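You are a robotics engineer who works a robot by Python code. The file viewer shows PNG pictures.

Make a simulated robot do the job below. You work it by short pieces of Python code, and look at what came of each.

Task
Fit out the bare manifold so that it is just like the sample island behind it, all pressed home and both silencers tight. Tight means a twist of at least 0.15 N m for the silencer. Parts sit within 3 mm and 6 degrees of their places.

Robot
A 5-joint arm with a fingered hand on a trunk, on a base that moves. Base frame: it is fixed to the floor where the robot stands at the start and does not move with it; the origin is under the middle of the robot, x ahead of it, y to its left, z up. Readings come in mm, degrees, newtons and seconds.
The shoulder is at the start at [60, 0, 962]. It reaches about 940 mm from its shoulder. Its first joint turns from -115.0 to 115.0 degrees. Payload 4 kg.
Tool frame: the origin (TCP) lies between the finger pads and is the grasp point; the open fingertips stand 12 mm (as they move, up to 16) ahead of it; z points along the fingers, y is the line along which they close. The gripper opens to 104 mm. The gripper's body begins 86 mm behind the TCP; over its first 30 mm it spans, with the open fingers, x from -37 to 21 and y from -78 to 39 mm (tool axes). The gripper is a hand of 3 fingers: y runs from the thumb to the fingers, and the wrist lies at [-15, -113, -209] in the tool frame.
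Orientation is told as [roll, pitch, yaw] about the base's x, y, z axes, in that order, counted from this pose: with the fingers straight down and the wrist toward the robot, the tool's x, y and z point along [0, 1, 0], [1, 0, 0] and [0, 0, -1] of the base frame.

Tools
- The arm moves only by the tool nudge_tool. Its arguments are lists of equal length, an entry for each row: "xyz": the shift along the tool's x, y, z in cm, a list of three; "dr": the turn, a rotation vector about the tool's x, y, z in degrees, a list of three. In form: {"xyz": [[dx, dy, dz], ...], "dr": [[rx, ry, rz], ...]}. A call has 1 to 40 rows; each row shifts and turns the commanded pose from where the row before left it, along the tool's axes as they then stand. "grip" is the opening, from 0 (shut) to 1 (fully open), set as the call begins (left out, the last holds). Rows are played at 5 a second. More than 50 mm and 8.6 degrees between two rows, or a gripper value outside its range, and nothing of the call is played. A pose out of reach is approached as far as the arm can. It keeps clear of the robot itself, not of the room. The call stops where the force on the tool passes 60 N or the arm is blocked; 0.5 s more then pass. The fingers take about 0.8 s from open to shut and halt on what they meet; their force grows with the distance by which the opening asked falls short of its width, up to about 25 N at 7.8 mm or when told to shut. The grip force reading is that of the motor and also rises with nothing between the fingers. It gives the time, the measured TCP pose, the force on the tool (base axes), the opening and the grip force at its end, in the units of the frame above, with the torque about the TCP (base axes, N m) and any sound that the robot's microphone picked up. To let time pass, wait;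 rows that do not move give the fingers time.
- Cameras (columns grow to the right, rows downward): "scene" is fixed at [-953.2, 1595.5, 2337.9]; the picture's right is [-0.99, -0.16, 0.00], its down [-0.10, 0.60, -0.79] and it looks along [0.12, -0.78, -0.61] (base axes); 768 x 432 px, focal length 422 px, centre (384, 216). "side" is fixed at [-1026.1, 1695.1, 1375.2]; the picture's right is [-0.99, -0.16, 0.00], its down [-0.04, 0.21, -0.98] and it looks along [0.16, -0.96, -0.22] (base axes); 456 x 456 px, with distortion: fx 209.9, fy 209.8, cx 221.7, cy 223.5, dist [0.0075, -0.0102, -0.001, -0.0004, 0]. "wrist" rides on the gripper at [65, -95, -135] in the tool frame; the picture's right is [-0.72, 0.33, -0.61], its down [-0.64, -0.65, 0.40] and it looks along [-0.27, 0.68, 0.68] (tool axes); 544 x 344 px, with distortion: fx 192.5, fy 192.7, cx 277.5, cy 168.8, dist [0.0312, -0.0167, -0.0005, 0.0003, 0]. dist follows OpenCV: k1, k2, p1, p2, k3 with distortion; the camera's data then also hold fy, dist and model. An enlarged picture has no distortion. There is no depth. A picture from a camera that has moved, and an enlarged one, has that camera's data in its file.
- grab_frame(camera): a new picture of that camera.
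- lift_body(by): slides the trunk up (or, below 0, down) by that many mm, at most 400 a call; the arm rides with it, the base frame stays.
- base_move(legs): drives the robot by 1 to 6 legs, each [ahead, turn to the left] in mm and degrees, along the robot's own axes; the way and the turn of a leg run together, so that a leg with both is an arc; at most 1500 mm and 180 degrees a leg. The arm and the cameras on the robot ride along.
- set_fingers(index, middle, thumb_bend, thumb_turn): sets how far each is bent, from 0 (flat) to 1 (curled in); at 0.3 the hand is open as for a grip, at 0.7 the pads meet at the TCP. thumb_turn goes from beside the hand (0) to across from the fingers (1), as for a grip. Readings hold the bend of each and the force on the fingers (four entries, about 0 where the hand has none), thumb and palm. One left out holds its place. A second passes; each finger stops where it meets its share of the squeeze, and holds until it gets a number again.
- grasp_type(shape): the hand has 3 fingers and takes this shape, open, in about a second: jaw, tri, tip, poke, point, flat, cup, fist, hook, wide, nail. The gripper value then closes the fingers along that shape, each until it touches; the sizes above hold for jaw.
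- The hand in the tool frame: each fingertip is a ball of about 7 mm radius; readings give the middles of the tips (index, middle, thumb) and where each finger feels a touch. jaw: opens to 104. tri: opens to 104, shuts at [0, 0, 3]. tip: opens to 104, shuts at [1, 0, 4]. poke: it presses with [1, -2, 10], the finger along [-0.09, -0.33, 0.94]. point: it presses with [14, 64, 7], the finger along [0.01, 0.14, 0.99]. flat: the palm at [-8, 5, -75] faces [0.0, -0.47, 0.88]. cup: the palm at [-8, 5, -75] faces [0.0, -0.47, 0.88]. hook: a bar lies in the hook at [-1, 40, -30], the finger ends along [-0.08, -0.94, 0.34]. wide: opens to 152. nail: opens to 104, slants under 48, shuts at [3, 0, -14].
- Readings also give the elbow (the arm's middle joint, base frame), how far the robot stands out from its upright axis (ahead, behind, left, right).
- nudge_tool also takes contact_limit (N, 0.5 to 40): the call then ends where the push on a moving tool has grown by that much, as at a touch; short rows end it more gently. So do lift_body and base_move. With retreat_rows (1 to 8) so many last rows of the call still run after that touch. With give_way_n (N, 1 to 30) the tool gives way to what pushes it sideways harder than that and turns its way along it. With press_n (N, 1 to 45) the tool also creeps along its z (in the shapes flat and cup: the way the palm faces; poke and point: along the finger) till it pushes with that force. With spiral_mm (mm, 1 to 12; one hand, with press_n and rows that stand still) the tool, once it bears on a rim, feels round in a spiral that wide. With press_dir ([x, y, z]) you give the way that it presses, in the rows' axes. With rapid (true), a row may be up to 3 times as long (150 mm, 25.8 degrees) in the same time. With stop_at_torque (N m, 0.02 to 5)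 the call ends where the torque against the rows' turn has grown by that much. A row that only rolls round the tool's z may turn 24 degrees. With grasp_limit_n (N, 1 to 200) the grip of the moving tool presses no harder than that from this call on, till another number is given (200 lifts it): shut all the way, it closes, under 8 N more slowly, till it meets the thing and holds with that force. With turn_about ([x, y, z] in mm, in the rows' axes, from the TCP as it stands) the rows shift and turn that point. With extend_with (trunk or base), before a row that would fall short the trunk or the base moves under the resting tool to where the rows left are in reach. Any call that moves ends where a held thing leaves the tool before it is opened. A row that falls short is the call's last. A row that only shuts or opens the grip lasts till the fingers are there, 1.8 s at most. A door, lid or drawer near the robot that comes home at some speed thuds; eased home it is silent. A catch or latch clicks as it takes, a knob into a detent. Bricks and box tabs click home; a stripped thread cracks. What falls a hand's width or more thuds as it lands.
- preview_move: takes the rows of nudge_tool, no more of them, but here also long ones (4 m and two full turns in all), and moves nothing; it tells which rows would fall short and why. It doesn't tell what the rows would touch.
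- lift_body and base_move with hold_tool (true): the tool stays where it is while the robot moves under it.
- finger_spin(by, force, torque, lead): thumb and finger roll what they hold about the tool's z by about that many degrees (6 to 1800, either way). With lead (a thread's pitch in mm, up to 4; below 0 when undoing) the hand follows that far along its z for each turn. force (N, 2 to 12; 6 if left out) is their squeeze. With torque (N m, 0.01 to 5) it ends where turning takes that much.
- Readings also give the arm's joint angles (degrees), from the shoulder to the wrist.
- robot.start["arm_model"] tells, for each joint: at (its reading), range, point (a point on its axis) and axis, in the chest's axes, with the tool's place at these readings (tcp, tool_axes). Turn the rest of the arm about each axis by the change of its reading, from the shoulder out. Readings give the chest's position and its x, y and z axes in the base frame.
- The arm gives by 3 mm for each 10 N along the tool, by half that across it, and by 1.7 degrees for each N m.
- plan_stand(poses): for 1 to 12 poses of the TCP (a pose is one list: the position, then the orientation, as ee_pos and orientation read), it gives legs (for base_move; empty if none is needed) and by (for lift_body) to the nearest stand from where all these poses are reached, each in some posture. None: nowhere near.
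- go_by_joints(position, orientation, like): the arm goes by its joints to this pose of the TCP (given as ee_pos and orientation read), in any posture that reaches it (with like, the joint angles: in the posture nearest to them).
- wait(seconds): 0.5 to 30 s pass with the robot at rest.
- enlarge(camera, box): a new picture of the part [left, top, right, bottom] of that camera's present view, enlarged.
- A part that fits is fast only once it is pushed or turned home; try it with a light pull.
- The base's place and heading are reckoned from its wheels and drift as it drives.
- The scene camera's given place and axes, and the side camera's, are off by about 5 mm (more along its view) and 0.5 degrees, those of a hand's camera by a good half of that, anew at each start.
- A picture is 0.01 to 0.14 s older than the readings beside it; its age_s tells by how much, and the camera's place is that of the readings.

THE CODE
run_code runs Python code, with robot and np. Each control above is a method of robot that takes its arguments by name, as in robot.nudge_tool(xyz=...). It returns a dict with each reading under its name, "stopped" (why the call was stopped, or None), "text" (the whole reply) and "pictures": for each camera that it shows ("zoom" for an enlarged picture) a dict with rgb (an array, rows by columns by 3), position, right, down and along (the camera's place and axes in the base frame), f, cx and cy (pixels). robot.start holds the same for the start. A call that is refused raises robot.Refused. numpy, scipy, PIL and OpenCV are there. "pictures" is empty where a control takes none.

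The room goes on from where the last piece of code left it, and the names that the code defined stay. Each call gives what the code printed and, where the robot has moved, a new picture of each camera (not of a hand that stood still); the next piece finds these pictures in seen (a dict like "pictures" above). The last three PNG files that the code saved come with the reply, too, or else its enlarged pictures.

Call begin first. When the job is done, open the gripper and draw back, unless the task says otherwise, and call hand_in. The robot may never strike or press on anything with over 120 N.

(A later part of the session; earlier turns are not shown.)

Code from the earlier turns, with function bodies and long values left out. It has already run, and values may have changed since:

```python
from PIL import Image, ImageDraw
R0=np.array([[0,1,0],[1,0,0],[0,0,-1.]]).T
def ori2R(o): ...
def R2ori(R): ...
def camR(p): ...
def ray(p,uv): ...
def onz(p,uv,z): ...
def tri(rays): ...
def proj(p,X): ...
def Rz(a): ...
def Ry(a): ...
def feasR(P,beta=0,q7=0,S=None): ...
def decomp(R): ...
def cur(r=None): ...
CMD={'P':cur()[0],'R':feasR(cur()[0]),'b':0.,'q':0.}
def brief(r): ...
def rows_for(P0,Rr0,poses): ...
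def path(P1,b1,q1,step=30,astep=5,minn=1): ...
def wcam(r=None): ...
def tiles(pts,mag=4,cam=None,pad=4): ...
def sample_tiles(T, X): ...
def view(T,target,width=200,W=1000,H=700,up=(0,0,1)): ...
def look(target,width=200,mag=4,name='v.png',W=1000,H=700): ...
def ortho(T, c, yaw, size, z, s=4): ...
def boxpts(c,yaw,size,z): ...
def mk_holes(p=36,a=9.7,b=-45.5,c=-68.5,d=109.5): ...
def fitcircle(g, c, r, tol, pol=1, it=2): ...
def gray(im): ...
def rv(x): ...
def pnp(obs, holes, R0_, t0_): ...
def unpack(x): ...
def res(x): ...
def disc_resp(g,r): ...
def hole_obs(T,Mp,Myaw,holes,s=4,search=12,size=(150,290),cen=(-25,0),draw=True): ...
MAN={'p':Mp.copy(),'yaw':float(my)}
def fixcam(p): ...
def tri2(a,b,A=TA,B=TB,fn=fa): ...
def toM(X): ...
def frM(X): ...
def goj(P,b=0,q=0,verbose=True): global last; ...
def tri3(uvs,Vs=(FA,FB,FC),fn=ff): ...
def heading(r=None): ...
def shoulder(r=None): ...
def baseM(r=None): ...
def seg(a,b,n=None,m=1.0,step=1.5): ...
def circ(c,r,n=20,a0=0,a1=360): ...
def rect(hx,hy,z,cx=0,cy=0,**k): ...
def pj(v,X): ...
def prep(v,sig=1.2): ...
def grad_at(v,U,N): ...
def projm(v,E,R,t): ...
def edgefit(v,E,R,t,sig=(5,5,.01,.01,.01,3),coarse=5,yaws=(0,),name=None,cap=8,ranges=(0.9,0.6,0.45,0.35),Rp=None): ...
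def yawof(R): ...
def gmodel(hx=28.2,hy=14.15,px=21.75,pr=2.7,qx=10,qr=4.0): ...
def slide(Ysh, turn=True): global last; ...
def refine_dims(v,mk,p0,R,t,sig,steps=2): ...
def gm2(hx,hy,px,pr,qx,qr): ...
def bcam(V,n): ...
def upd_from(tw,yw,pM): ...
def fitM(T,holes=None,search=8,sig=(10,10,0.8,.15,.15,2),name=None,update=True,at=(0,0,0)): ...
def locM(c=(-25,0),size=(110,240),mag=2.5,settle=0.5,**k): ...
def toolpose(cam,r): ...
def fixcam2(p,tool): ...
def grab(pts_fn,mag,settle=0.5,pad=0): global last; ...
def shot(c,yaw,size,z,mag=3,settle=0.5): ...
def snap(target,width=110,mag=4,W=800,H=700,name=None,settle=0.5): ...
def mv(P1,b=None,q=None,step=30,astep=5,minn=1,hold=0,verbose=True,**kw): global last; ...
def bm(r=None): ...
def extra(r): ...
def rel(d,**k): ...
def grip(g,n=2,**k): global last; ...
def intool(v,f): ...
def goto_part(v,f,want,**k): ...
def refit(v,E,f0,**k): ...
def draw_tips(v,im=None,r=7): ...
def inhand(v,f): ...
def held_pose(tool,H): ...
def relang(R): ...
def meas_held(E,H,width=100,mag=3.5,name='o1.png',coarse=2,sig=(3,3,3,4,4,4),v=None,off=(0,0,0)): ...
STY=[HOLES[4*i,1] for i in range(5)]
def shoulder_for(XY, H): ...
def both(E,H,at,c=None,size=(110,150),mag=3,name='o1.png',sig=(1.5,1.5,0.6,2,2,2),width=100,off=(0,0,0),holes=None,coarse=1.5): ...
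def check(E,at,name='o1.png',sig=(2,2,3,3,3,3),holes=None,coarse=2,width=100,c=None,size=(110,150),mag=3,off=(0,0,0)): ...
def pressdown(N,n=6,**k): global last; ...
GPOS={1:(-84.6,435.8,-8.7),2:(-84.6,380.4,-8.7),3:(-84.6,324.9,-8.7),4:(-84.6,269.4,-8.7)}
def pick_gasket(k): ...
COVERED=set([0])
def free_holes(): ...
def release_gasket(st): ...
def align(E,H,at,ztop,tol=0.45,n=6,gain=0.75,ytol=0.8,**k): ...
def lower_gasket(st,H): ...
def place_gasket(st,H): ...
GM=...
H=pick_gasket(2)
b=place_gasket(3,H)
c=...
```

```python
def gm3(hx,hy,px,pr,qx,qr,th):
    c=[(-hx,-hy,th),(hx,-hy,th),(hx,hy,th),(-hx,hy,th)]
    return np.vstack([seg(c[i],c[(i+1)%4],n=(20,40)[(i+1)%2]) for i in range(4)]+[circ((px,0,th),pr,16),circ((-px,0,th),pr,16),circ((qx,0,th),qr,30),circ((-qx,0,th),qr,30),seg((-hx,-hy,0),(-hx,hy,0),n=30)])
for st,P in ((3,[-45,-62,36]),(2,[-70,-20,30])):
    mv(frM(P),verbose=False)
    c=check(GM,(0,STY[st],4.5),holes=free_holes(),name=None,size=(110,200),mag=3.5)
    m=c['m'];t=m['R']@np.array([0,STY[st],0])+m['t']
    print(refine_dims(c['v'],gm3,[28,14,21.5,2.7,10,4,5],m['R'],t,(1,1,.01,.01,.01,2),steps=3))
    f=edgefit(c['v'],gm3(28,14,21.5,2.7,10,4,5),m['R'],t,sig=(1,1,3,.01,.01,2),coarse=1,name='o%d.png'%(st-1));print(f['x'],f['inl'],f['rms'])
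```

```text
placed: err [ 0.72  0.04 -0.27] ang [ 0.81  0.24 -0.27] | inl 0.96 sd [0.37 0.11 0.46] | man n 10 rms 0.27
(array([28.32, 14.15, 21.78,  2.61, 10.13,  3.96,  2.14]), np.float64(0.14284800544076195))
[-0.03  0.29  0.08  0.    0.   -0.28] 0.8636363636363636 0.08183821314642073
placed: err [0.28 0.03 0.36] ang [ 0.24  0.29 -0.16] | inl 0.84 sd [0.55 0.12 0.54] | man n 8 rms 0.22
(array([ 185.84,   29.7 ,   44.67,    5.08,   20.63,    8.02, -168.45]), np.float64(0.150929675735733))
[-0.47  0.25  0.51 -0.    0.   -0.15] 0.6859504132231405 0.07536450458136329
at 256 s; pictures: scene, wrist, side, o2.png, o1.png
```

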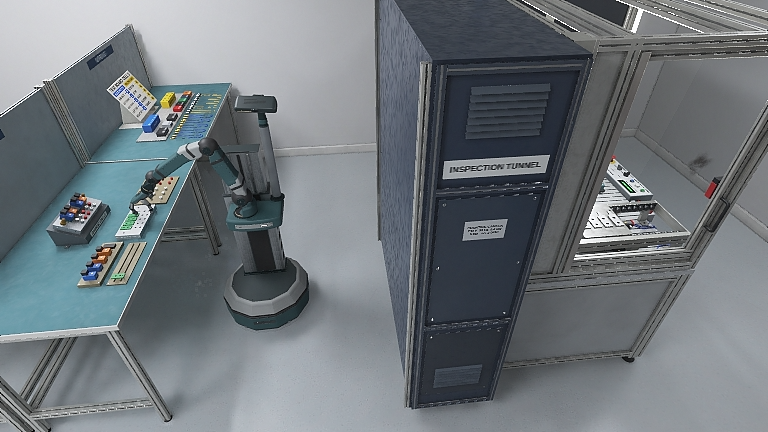

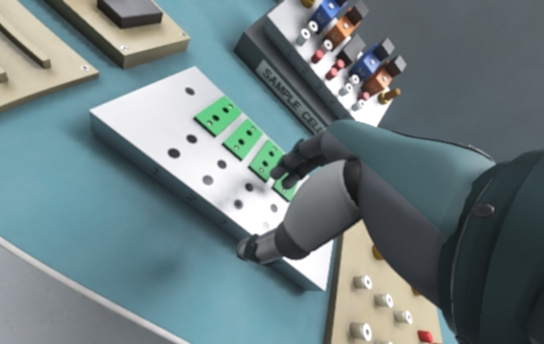

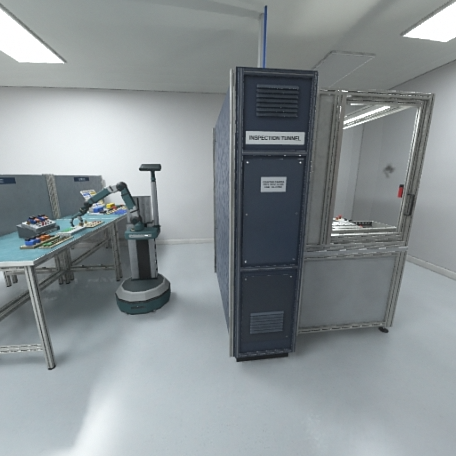

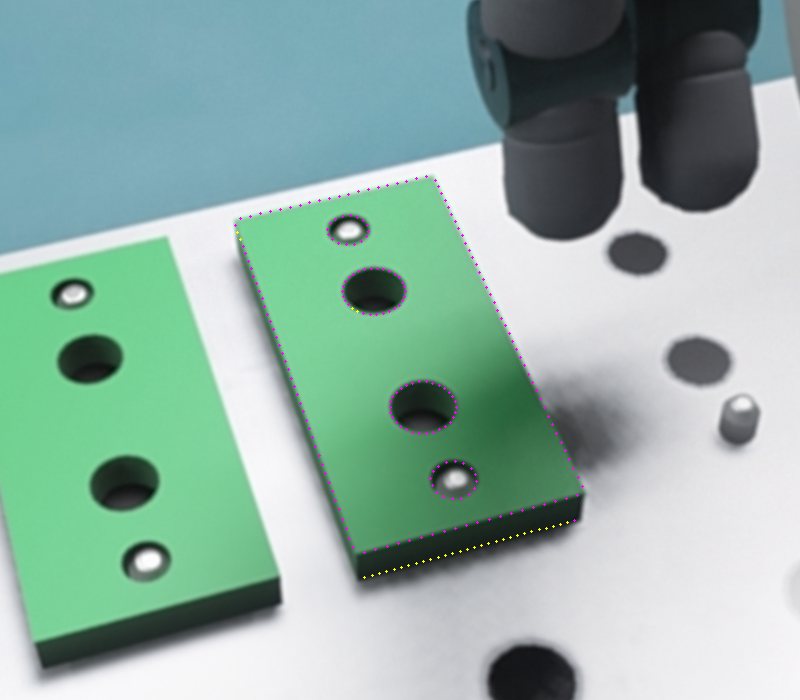

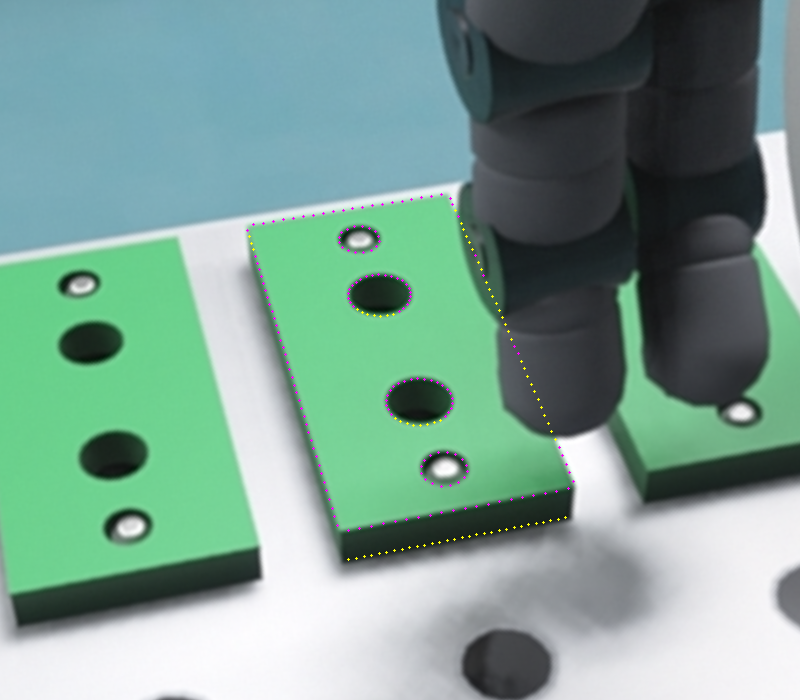

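```python
GM=np.vstack([gmodel(28.05,14.05,21.5,2.68,10.0,3.97),seg((-28.05,14.05,-5),(28.05,14.05,-5),step=3),seg((-28.05,-14.05,-5),(-28.05,14.05,-5),step=3),circ((10,0,0),3.97,20,9,369),circ((-10,0,0),3.97,20,9,369)])
GPOS[1]=(-85,435.8,-7.6)
rel([0,0,30],verbose=False)
H=pick_gasket(1)
b=place_gasket(4,H)
if b['err'][2]<9.2 and np.hypot(*b['err'][:2])<0.8 and abs(b['ang'][2])<1.5:
    grip(0.62,n=4);rel([0,0,25],step=6,verbose=False);rel([-30,-25,0],verbose=False);COVERED.add(4)
    c=check(GM,(0,STY[4],5),holes=free_holes(),name='o2.png',size=(110,200))
```

```text
slide -> (array([-617.86,  357.22]), array([-619.14,  417.21]), np.float64(91.21420548375421)) None
0.8647540983606558 [-3.22 -1.08  0.54 -0.01  0.04  0.35] (array([-3.71, -3.81, 46.5 ]), np.float64(-0.2070289140181707))
0.8647540983606558 (array([-1.78, -0.39, 16.19]), np.float64(-0.20852751325252328))
t 265.0 M [-86.2 437.1  -3.6] ori [-0.1 -0.1  0.1] F [-0.4 -0.3 -0.4] w 73.7 gf 0.1 ff [0.0, 0.0, 0.0, 0.0, 0.0, 0.1]  
0.8524590163934426 (array([-1.44,  0.45,  3.53]), np.float64(-0.23814458158664564))
t 266.8 M [-86.1 437.2  -3.6] ori [-0.1 -0.1  0.1] F [0.1 0.3 0. ] w 60.7 gf 0.0 ff [0.1, 0.1, 0.0, 0.0, 0.0, 0.1]  
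t 268.7 M [-85.7 437.   -2.7] ori [-0.1  0.   0.1] F [0.2 0.1 1.1] w 51.0 gf 6.2 ff [3.5, 2.2, 0.0, 0.0, 5.7, 0.1]  {'touch': [[6.6, 27.2, 4.4], [-10.6, 27.7, 4.2], [0.0, -29.3, 6.3]]}
t 271.1 M [-86.5 437.   53.1] ori [-0.1 -0.1  0.1] F [ 0.1 -0.1 -0.4] w 43.2 gf 6.0 ff [3.3, 2.1, 0.0, 0.0, 5.7, 0.1]  {'touch': [[6.5, 22.8, 3.4], [-11.0, 22.8, 4.1], [-4.1, -32.2, 10.9]]}
held t [-0.23  0.62  3.48] ang [ 0.2  0.7 -2.6] inl 0.33 rms 0.10 sd [0.31 0.18 0.44 0.63 0.53 0.23]
slide -> (array([-606.72, -163.23]), array([-607.99, -103.25]), np.float64(91.21362776846375)) None
locM n 7 x [-2.42  9.89  0.5  -0.05 -0.    0.29] rms 0.55
part in M: err [-0.58 -0.54 15.55] ang [ 1.63 -0.67  0.65] | inl 0.34 H [-0.77 -1.03  3.55] | man n 5 rms 0.56 tiles 4
Traceback (most recent call last):
  File "code39", line 6, in <module>
    b=place_gasket(4,H)
  File "code36", line 26, in place_gasket
    return lower_gasket(st,H)
  File "code36", line 14, in lower_gasket
    b=align(GM,H,(0,Y),12)
  File "code36", line 5, in align
    assert b['f']['inl']>0.5
           ^^^^^^^^^^^^^^^^^
AssertionError
at 278 s; pictures: scene, wrist, side, o1.png
```

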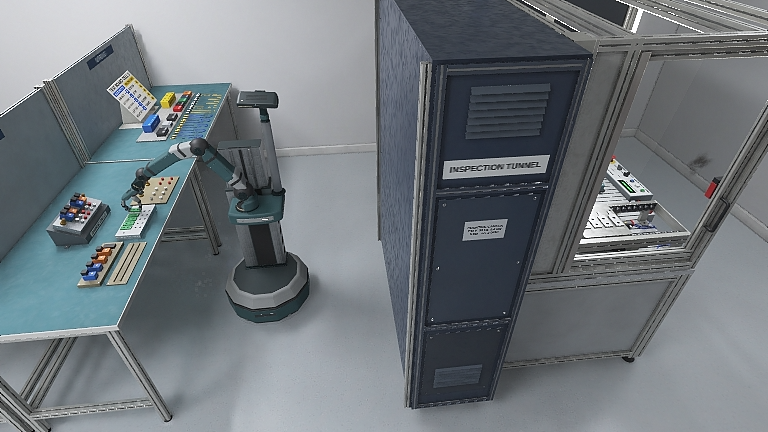

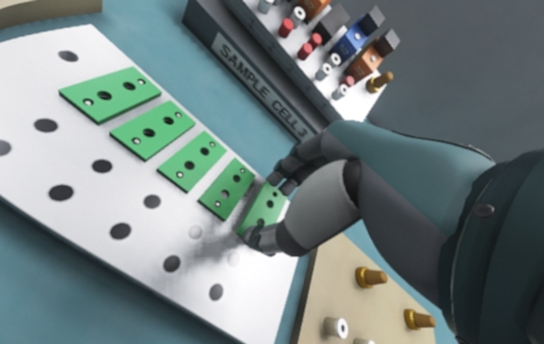

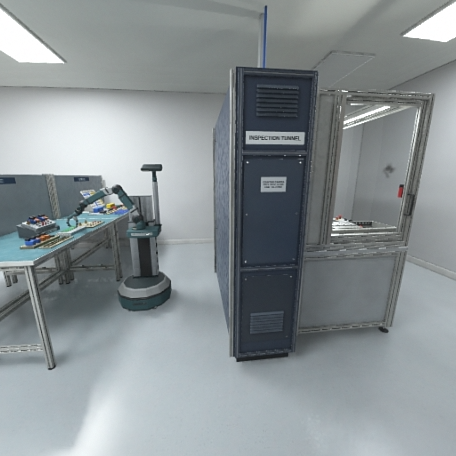

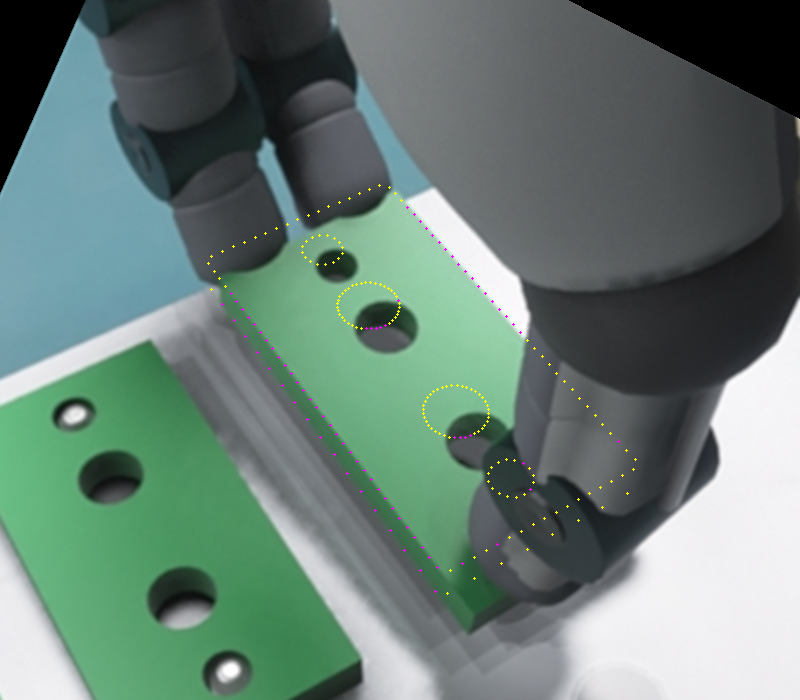

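```python
last=robot.wait(seconds=0.5);bm();print(last['fingertips'])
H2=dict(t=np.array([-1.0,-4.5,7.0]),R=R0.T@Ry(-7))
for i in range(2):
    b=both(GM,H2,(0,STY[4]),holes=free_holes(),sig=(4,4,4,6,6,4),coarse=4,size=(110,200),c=(-30,-50));H2=b['H']
```

```text
t 278.7 M [  0.9 -73.5  19. ] ori [-0.1  0.   2. ] F [-0.5 -0.2  6.3] w 43.5 gf 6.0 ff [3.4, 2.2, 0.0, 0.0, 10.1, 0.1]  {'touch': [[6.1, 23.5, 3.4], [-10.7, 23.8, 4.2], [-2.3, -30.0, 9.8]]}
[[5.9, 27.2, 4.2], [-10.5, 30.2, 3.8], [1.2, -31.2, 2.5]]
part in M: err [-4.49 -1.2  14.07] ang [ 0.64 -6.06  1.99] | inl 0.71 H [-1.18 -4.94  5.09] | man n 9 rms 0.36 tiles 6
part in M: err [-4.58 -1.13 14.24] ang [ 0.62 -5.93  1.88] | inl 0.72 H [-1.12 -5.03  4.95] | man n 9 rms 0.35 tiles 6
at 280 s; pictures: scene, wrist, side, o1.png
```

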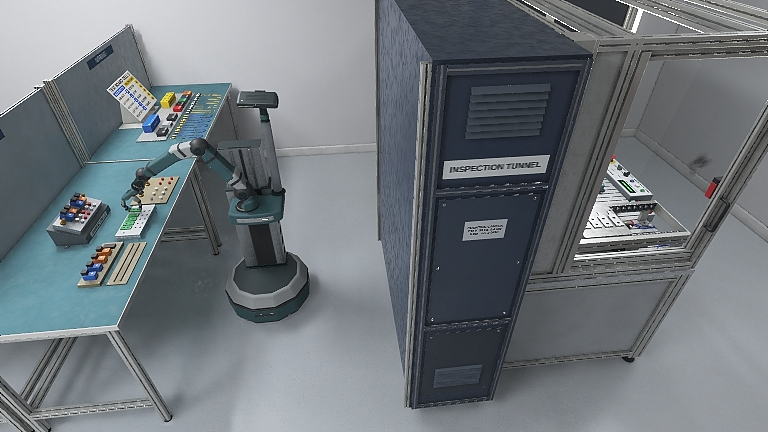

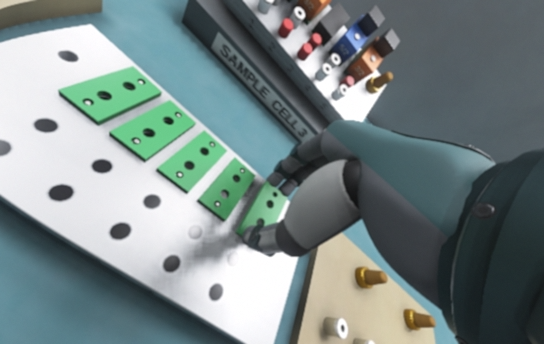

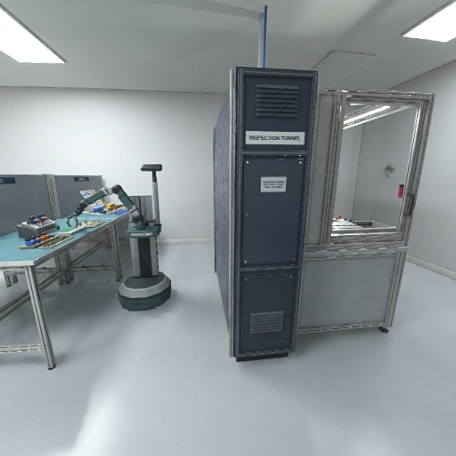

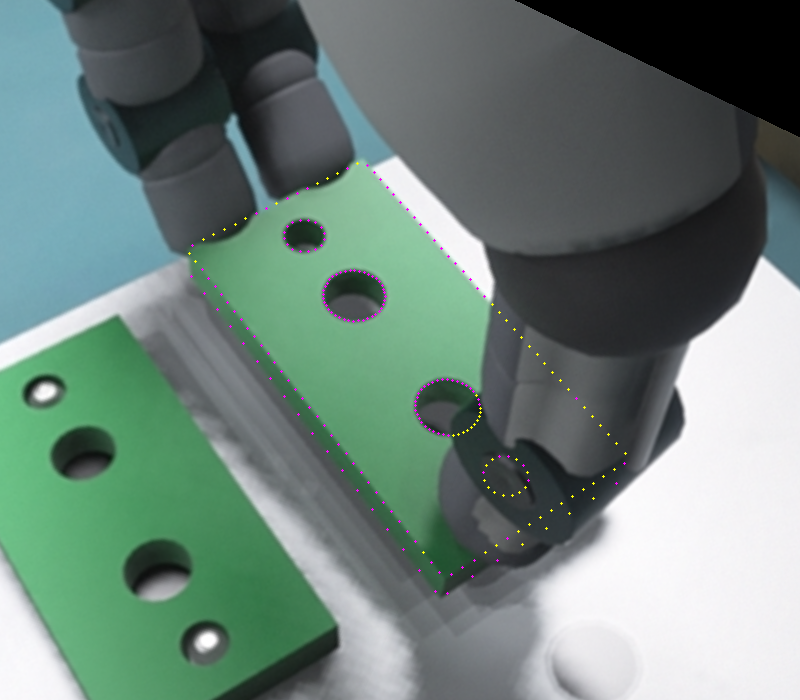

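```python
rel([0,0,4.5],step=1.5,hold=2)
for i in range(2):
    b=both(GM,H2,(0,STY[4]),holes=free_holes(),sig=(3,3,3,5,5,4),coarse=3,size=(110,200),c=(-30,-50));H2=b['H']
bm();print(last['fingertips'])
```

```text
t 280.8 M [ -1.  -72.3  20.2] ori [-0.1 -0.1  2. ] F [ 0.2  0.2 -0.3] w 43.3 gf 6.5 ff [2.8, 1.9, 0.1, 0.0, 6.1, 0.0]  {'touch': [[5.6, 24.6, 5.8], [-11.2, 22.7, 4.3], [-3.1, -31.2, 11.6]]}
part in M: err [-5.05 -1.14 15.  ] ang [-3.02 -6.35  2.15] | inl 0.69 H [-1.3  -4.84  5.63] | man n 8 rms 0.38 tiles 6
part in M: err [-4.92 -1.3  14.75] ang [-3.3  -6.54  2.36] | inl 0.70 H [-1.45 -4.73  5.86] | man n 8 rms 0.37 tiles 6
t 281.8 M [ -0.3 -73.3  20.2] ori [-0.1 -0.1  1.9] F [ 0.2 -0.3  0. ] w 42.8 gf 6.0 ff [2.7, 2.2, 0.1, 0.0, 6.0, 0.0]  {'touch': [[5.1, 22.9, 4.9], [-11.0, 24.0, 4.3], [-4.9, -30.9, 11.6]]}
[[4.6, 29.8, 3.1], [-10.5, 30.2, 3.8], [1.1, -29.9, 2.5]]
at 282 s; pictures: scene, wrist, side, o1.png
```

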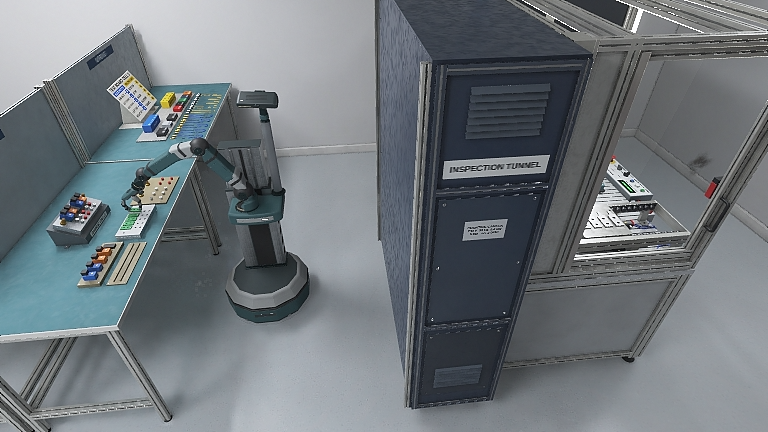

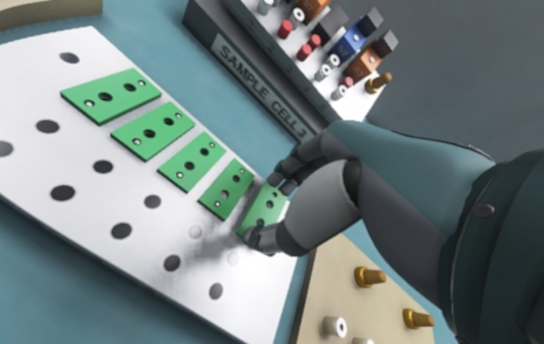

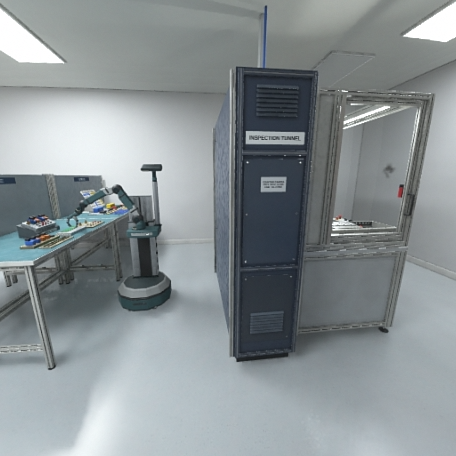

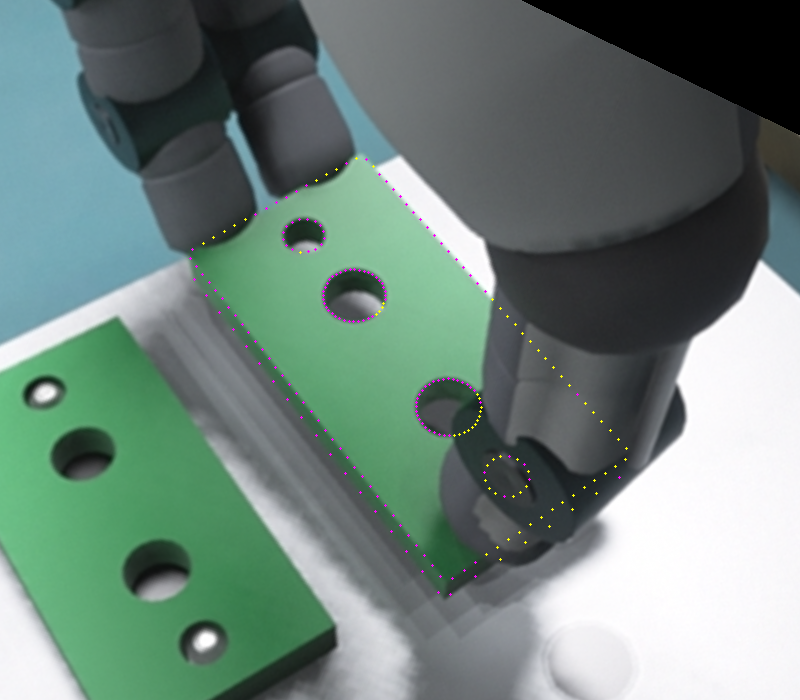

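```python
kw=dict(holes=free_holes(),sig=(2,2,1,3,3,3),coarse=2,size=(110,200),c=(-30,-50))
rel([0,0,1.5],verbose=False)
rel([4.3,1.7,0],q=CMD['q']+2.7,minn=4,hold=1)
b=both(GM,H2,(0,STY[4]),**kw);H2=b['H']
e=b['err'][:2]-[-0.6,0.4]
if np.hypot(*e)>0.5:
    rel([-e[0]*.8,-e[1]*.8,0],hold=1);b=both(GM,H2,(0,STY[4]),**kw);H2=b['H']
rel([0,0,-10],step=0.5,contact_limit=2)
b=both(GM,H2,(0,STY[4]),**kw);H2=b['H']
```

```text
t 283.3 M [  4.9 -71.4  22.3] ori [ 1.5 -0.1  0.1] F [ 0.7 -0.1 -0.2] w 42.8 gf 6.0 ff [2.7, 2.2, 0.1, 0.0, 6.0, 0.0]  {'touch': [[5.1, 23.1, 5.3], [-10.4, 24.0, 3.9], [-4.2, -30.6, 10.5]]}
part in M: err [-0.87  1.34 15.98] ang [-1.79 -6.59  0.12] | inl 0.68 H [-1.49 -4.68  5.9 ] | man n 9 rms 0.30 tiles 6
t 284.3 M [  4.2 -71.7  21.2] ori [ 1.5 -0.2 -0.1] F [-0.4  0.8  0.7] w 42.8 gf 6.2 ff [2.7, 2.2, 0.0, 0.0, 6.2, 0.0]  {'touch': [[4.4, 22.7, 4.5], [-11.1, 24.0, 4.0], [-4.2, -30.5, 10.8]]}
part in M: err [ 0.04  0.26 15.86] ang [-1.74 -6.74  0.13] | inl 0.69 H [-1.5 -4.7  5.9] | man n 9 rms 0.36 tiles 6
t 288.8 M [  4.5 -71.4  14.9] ori [ 1.5 -0.2 -0. ] F [ 0.7 -0.8  0. ] w 43.0 gf 6.1 ff [2.7, 2.0, 0.1, 0.0, 6.0, 0.0] STOP stopped in row 17: the force on the tool changed by as much as was asked; the commanded pose now lies on the row's line, as far al {'touch': [[5.0, 23.2, 5.2], [-11.2, 23.2, 4.4], [-3.9, -31.0, 10.9]], 'stopped in row 17': "the force on the tool changed by as much as was asked; the commanded pose now lies on the row's line, as far along as the tool got"}
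part in M: err [-0.77  0.19  9.81] ang [ 0.88 -6.44  0.48] | inl 0.70 H [-1.59 -4.99  5.6 ] | man n 9 rms 0.42 tiles 6
at 289 s; pictures: scene, wrist, side, o1.png
```

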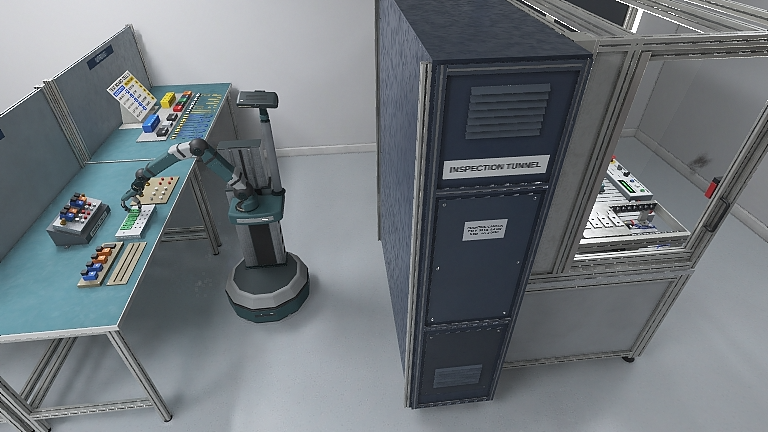

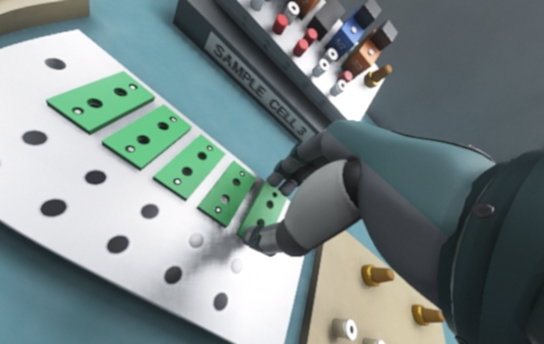

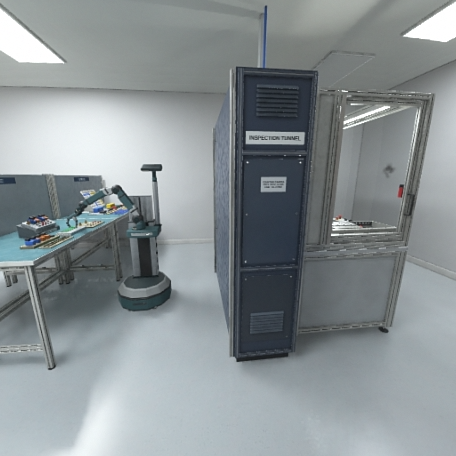

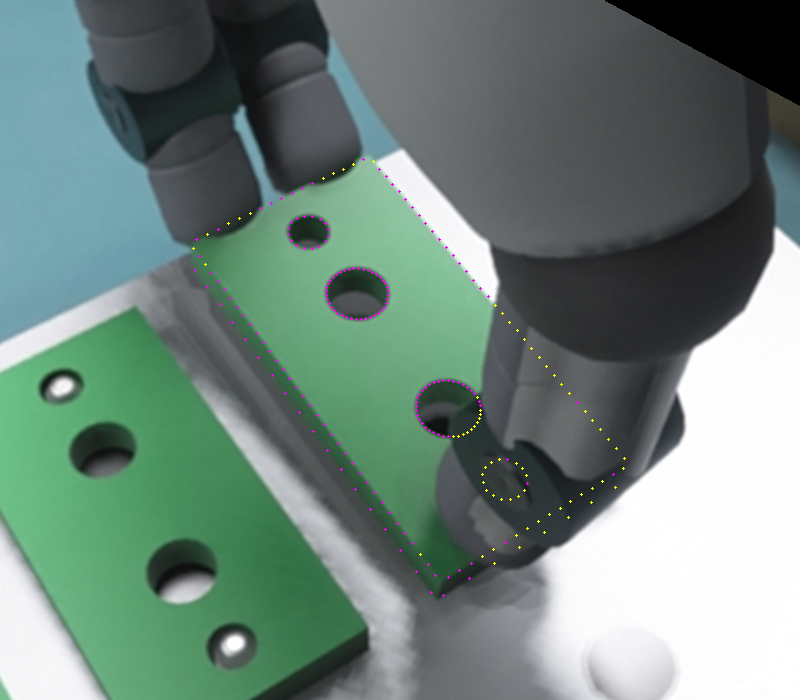

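```python
grip(0.53,n=3);grip(0.66,n=3)
rel([0,0,25],step=6,verbose=False);rel([-35,-25,0],q=0,verbose=False);COVERED.add(4)
c=check(GM,(0,STY[4],5),holes=free_holes(),name='o2.png',size=(110,200))
```

```text
t 290.6 M [  4.3 -72.1  14.6] ori [ 1.5 -0.3 -0. ] F [ 0.2 -0.3  0.5] w 55.9 gf 0.1 ff [0.1, 0.0, 0.0, 0.0, 0.2, 0.0]  
t 291.6 M [  4.4 -72.1  14.7] ori [ 1.5 -0.3 -0. ] F [-0.1  0.3 -0.4] w 67.8 gf 0.1 ff [0.0, 0.0, 0.0, 0.1, 0.0, 0.0]  
placed: err [ 0.38 -0.19 -0.09] ang [ 0.19 -0.18  0.76] | inl 0.96 sd [0.28 0.09 0.4 ] | man n 8 rms 0.39
at 295 s; pictures: scene, wrist, side, o2.png
```

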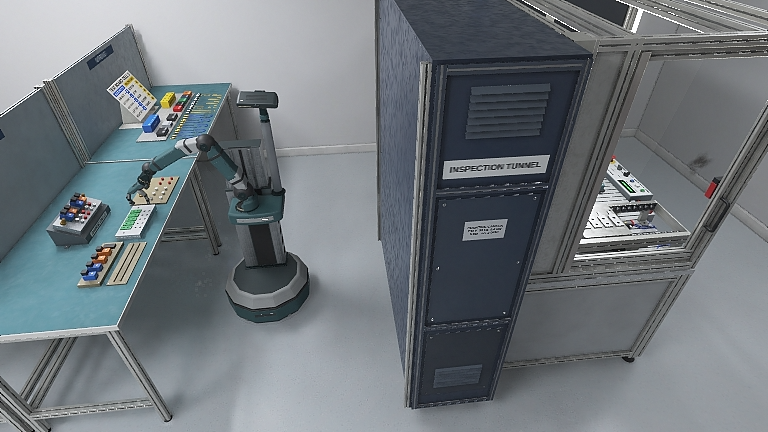

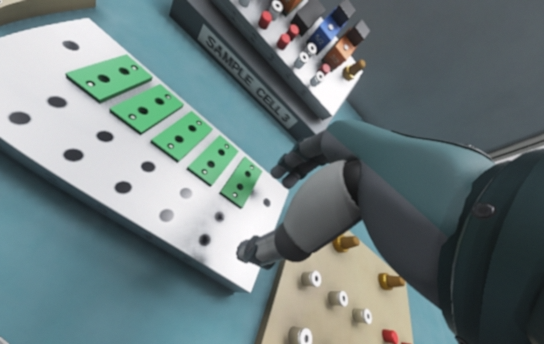

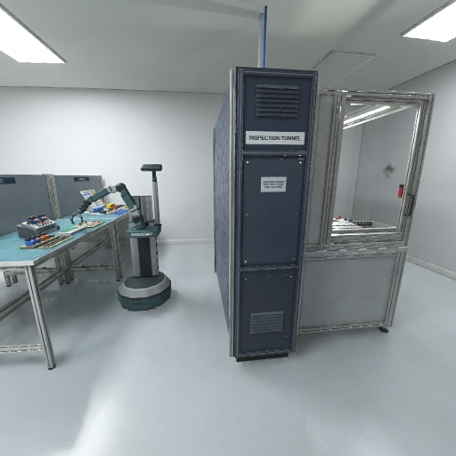

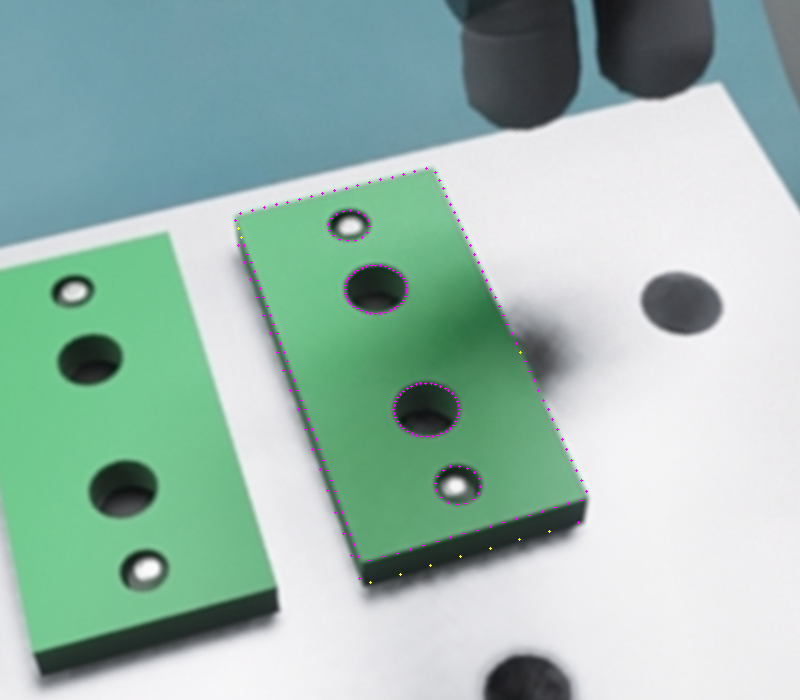

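```python
rel([20,20,15],verbose=False)
last=robot.grasp_type(shape='poke')
for st in (4,3,2,1):
    mv(frM([0,STY[st]-2,30]),step=15,verbose=False);mv(frM([0,STY[st]-2,21]),step=5,verbose=False)
    r=rel([0,0,-10],step=1,contact_limit=2.5,verbose=False)
    r=pressdown(14,n=7)
    rel([0,0,20],step=7,verbose=False)
rel([0,0,35],verbose=False)
last=robot.grasp_type(shape='jaw');grip(0.69,n=1)
BL=np.array([36.7,213.8,0.3])
mv(frM([20,toM(CMD['P'])[1],85]),verbose=False)
slide(BL[1]+1.8-15)
goj(frM([BL[0]-10,BL[1]-10,60]),verbose=False)
v=snap(frM(BL-[0,0,5]),100,4,name='o1.png')
```

```text
t 303.0 M [  0.2 -75.   15.9] ori [ 0.  -0.5  1.6] F [ 1.4  0.5 12.6] w 0.0 gf 0.1 ff [15.6, 0.0, 0.0, 0.0, 0.1, 0.0]  {'touch': [[5.3, 2.7, 10.5], None, None]}
t 308.6 M [  0.7 -38.7  14.1] ori [ 0.1 -0.6  5. ] F [ 2.5 -1.1 11.3] w 0.0 gf 0.1 ff [15.4, 0.1, 0.0, 0.0, 0.0, 0.0]  {'touch': [[5.0, 1.6, 10.1], None, None]}
t 314.4 M [ 0.3 -1.7 14.8] ori [-0.2 -0.5  8.6] F [ 0.1 -1.6 12.5] w 0.0 gf 0.1 ff [14.7, 0.0, 0.1, 0.0, 0.0, 0.0]  {'touch': [[5.3, 1.7, 9.8], None, None]}
t 320.3 M [ 0.3 35.  16.3] ori [ 0.  -0.6 11.8] F [ 2.2 -1.2 12.4] w 0.0 gf 0.0 ff [13.7, 0.0, 0.0, 0.1, 0.0, 0.0]  {'touch': [[5.0, 2.7, 10.5], None, None]}
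t 324.4 M [ 0.1 36.  63.5] ori [ 0.   0.  11.8] F [-0.1  0.2  0.1] w 71.9 gf 0.1 ff [0.0, 0.0, 0.1, 0.0, 0.0, 0.0]  
slide -> (array([-610.99,  138.42]), array([-612.23,  198.4 ]), np.float64(91.18393204553269)) None
at 330 s; pictures: scene, wrist, side, o1.png
```

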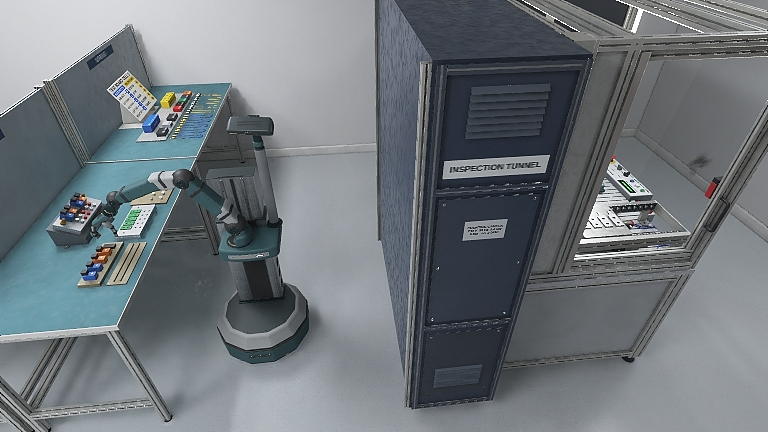

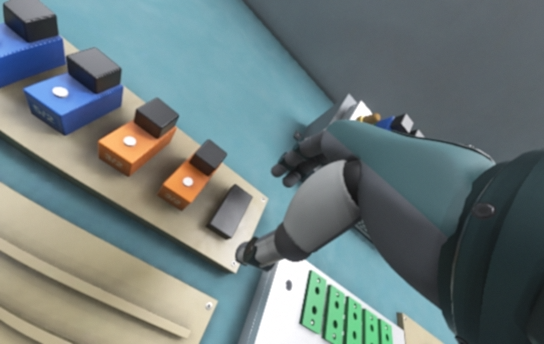

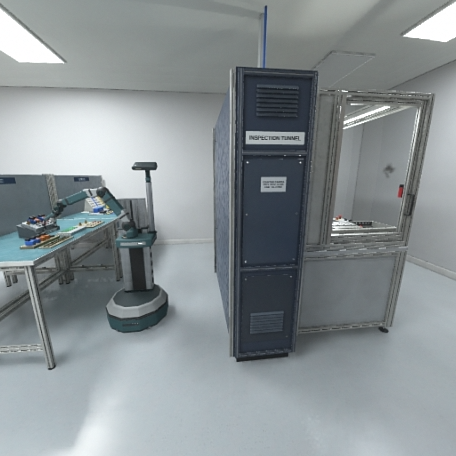

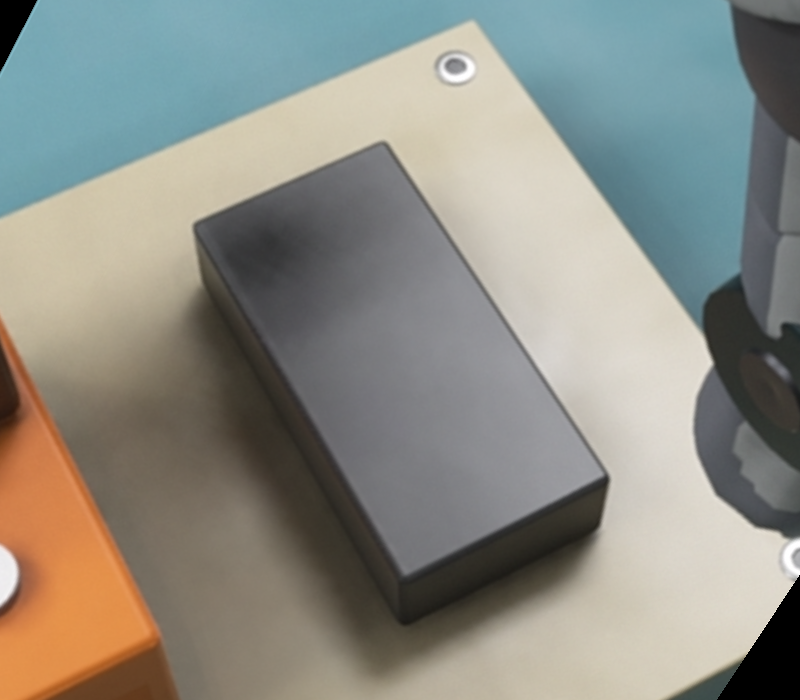

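```python
def boxm(hx,hy,h,z0=0,cx=0,inner=True,bottom=True,n=1.0):
    E=[seg((cx+hx,-hy,z0),(cx+hx,hy,z0),n=int(18*n),m=1.5),seg((cx-hx,-hy,z0),(cx+hx,-hy,z0),n=int(30*n),m=1.5),
       seg((cx+hx,hy,z0),(cx+hx,hy,z0-h),n=int(10*n),m=1.5),seg((cx-hx,-hy,z0),(cx-hx,-hy,z0-h),n=int(10*n),m=1.5)]
    if inner: E+=[seg((cx-hx,-hy,z0),(cx-hx,hy,z0),n=int(14*n),m=1.5),seg((cx-hx,hy,z0),(cx+hx,hy,z0),n=int(20*n),m=1.5)]
    if bottom: E+=[seg((cx-hx,-hy,z0-h),(cx-hx,hy,z0-h),n=int(14*n),m=1.5),seg((cx-hx,hy,z0-h),(cx+hx,hy,z0-h),n=int(20*n),m=1.5)]
    return np.vstack(E)
BM=boxm(27.7,13.7,12.4,-0.3)
f=edgefit(v,BM,Rz(MAN['yaw']),frM(BL),coarse=9,yaws=(-1.5,0,1.5),sig=(8,8,1,.1,.1,3),name='o1.png');print(f['inl'],f['x'],f['rms'],intool(v,f))
print(refine_dims(v,lambda hx,hy,h:boxm(hx,hy,h,-0.3),[27.7,13.7,12.4],f['R'],f['t'],(5,5,.01,.01,.01,3)))
```

```text
0.9411764705882353 [-1.93  1.92  1.29  0.01  0.    0.56] 0.09013313995179717 (array([11.7 ,  8.64, 58.49]), np.float64(1.5476959314527932))
(array([27.7 , 13.73, 12.58]), np.float64(0.0976423784061822))
at 330 s; pictures: o1.png
```

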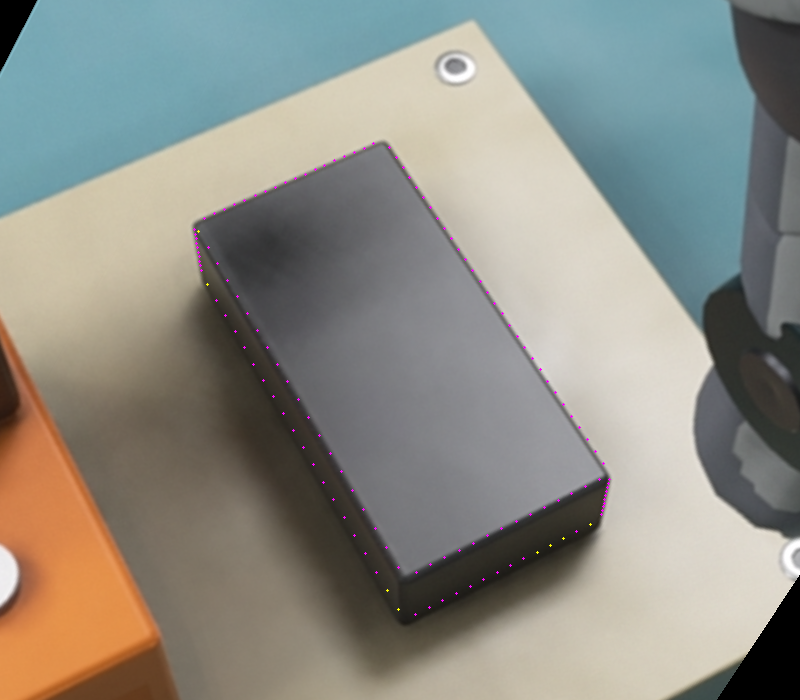

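```python
BM=boxm(27.7,13.7,13.3,-0.3)
f=edgefit(v,BM,f['R'],f['t'],coarse=2,sig=(8,8,1,.1,.1,3));print(f['inl'],toM(f['t']))
upd_from(f['t'],yawof(f['R']),BL)
def approach(v,f,E,want,above=16,width=100,off=(0,0,-5),mag=3.5,sig=(5,5,1,.1,.1,3),minin=0.6,tolz=0.8):
    want=np.array(want,float)
    goto_part(v,f,want+[0,0,above],step=10,verbose=False)
    v=snap(f['t']+off,width,mag);f=refit(v,E,f,coarse=3,sig=sig);print('%.2f'%f['inl'],intool(v,f))
    assert f['inl']>minin
    r=goto_part(v,f,want,step=3,contact_limit=3);assert not r['stopped']
    for i in range(2):
        v=snap(f['t']+off,width,mag);f=refit(v,E,f,coarse=3,sig=sig,name='o1.png');print('%.2f'%f['inl'],intool(v,f))
        e=intool(v,f)[0]-want
        if i==0 and (abs(e[2])>tolz or np.abs(e).max()>1.0): goto_part(v,f,want+0.25*e,verbose=False)
        else: break
    return v,f
v,f=approach(v,f,BM,(-1.8,0.3,-1.5))
```

```text
0.8529411764705882 [ 34.73 215.74   1.68]
0.63 (array([-1.35, -0.67, 12.79]), np.float64(-0.026529098685884378))
t 332.8 M [ 36.  215.8   1.3] ori [ 0.2  0.  -0.5] F [-0.3 -0.1  0.4] w 72.6 gf 0.0 ff [0.0, 0.1, 0.0, 0.1, 0.0, 0.0]  
0.65 (array([-1.23,  0.5 , -1.73]), np.float64(-0.02498424415307099))
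at 333 s; pictures: scene, wrist, side, o1.png
```

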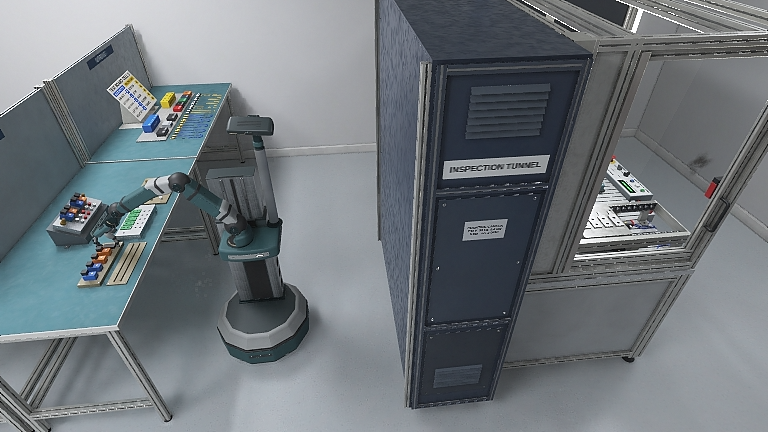

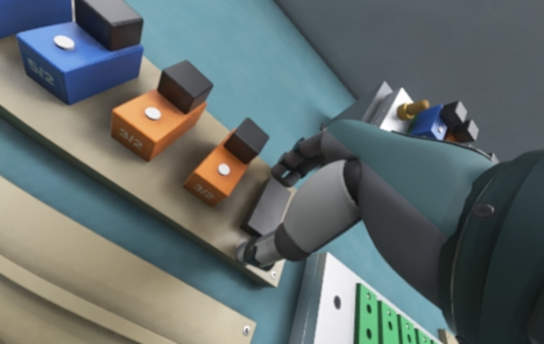

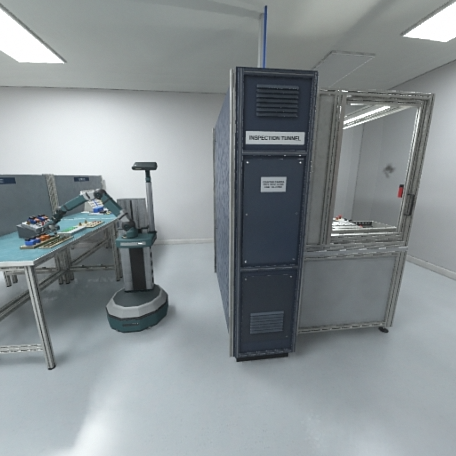

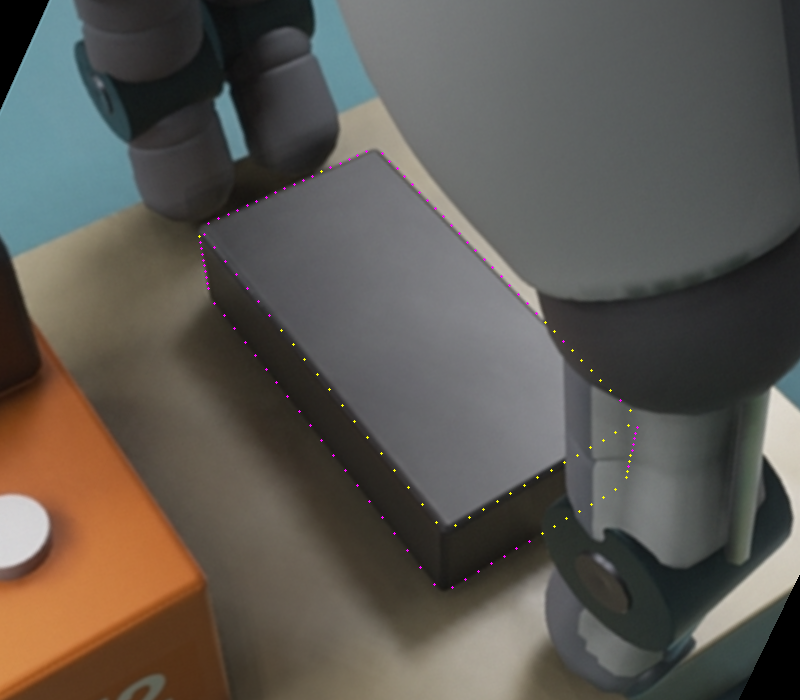

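```python
grip(0.6);grip(0.0,n=8,grasp_limit_n=12)
H=inhand(v,f)
r=rel([0,0,8],step=1,contact_limit=8)
r=rel([0,0,12],step=2,contact_limit=8)
r=rel([0,0,30],step=10)
v,f,H=meas_held(BM,H,sig=(2,2,0.5,3,3,3),name='o1.png',width=110,off=(0,0,-12))
z=robot.enlarge(camera='side',box=[35,205,75,245])
Image.fromarray(z['pictures']['zoom']['rgb']).resize((912,912),Image.LANCZOS).save('o2.png')
```

```text
t 334.4 M [ 35.9 215.7   1.6] ori [ 0.2  0.  -0.5] F [0.1 0.2 0.1] w 61.4 gf 0.0 ff [0.0, 0.1, 0.1, 0.0, 0.1, 0.0]  
t 336.8 M [ 36.  215.7   1.6] ori [ 0.2  0.  -0.5] F [ 0.4 -0.1  0.1] w 50.0 gf 11.7 ff [7.2, 4.4, 0.1, 0.0, 11.2, 0.1]  {'touch': [[5.8, 27.0, 4.2], [-11.0, 27.7, 3.6], [-0.3, -28.6, 2.7]]}
t 338.8 M [ 37.6 215.1   9.8] ori [ 0.2  0.  -0.5] F [ 0.3  0.2 -0.8] w 49.9 gf 12.2 ff [7.1, 4.3, 0.0, 0.0, 11.5, 0.0]  {'touch': [[5.6, 27.6, 3.6], [-11.0, 27.6, 4.0], [-0.4, -28.2, 2.9]]}
t 340.5 M [ 36.5 216.9  21.4] ori [ 0.2  0.  -0.5] F [ 0.5  0.2 -1.5] w 49.9 gf 11.8 ff [7.1, 4.3, 0.1, 0.0, 11.5, 0.0]  {'touch': [[5.8, 28.1, 4.4], [-10.6, 28.5, 3.3], [0.1, -27.8, 2.5]]}
t 341.5 M [ 35.7 217.   51.5] ori [ 0.2  0.  -0.5] F [ 0.8  0.4 -0.2] w 49.9 gf 12.6 ff [7.1, 4.3, 0.0, 0.1, 11.4, 0.0]  {'touch': [[6.0, 27.5, 3.6], [-10.7, 28.1, 4.3], [0.2, -28.0, 2.9]]}
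held t [-1.37 -0.31 -1.7 ] ang [ 2.07  0.7  -0.66] inl 0.65 rms 0.08 sd [0.2  0.13 0.3  0.35 0.31 0.16]
at 342 s; pictures: scene, wrist, side, o1.png, o2.png
```

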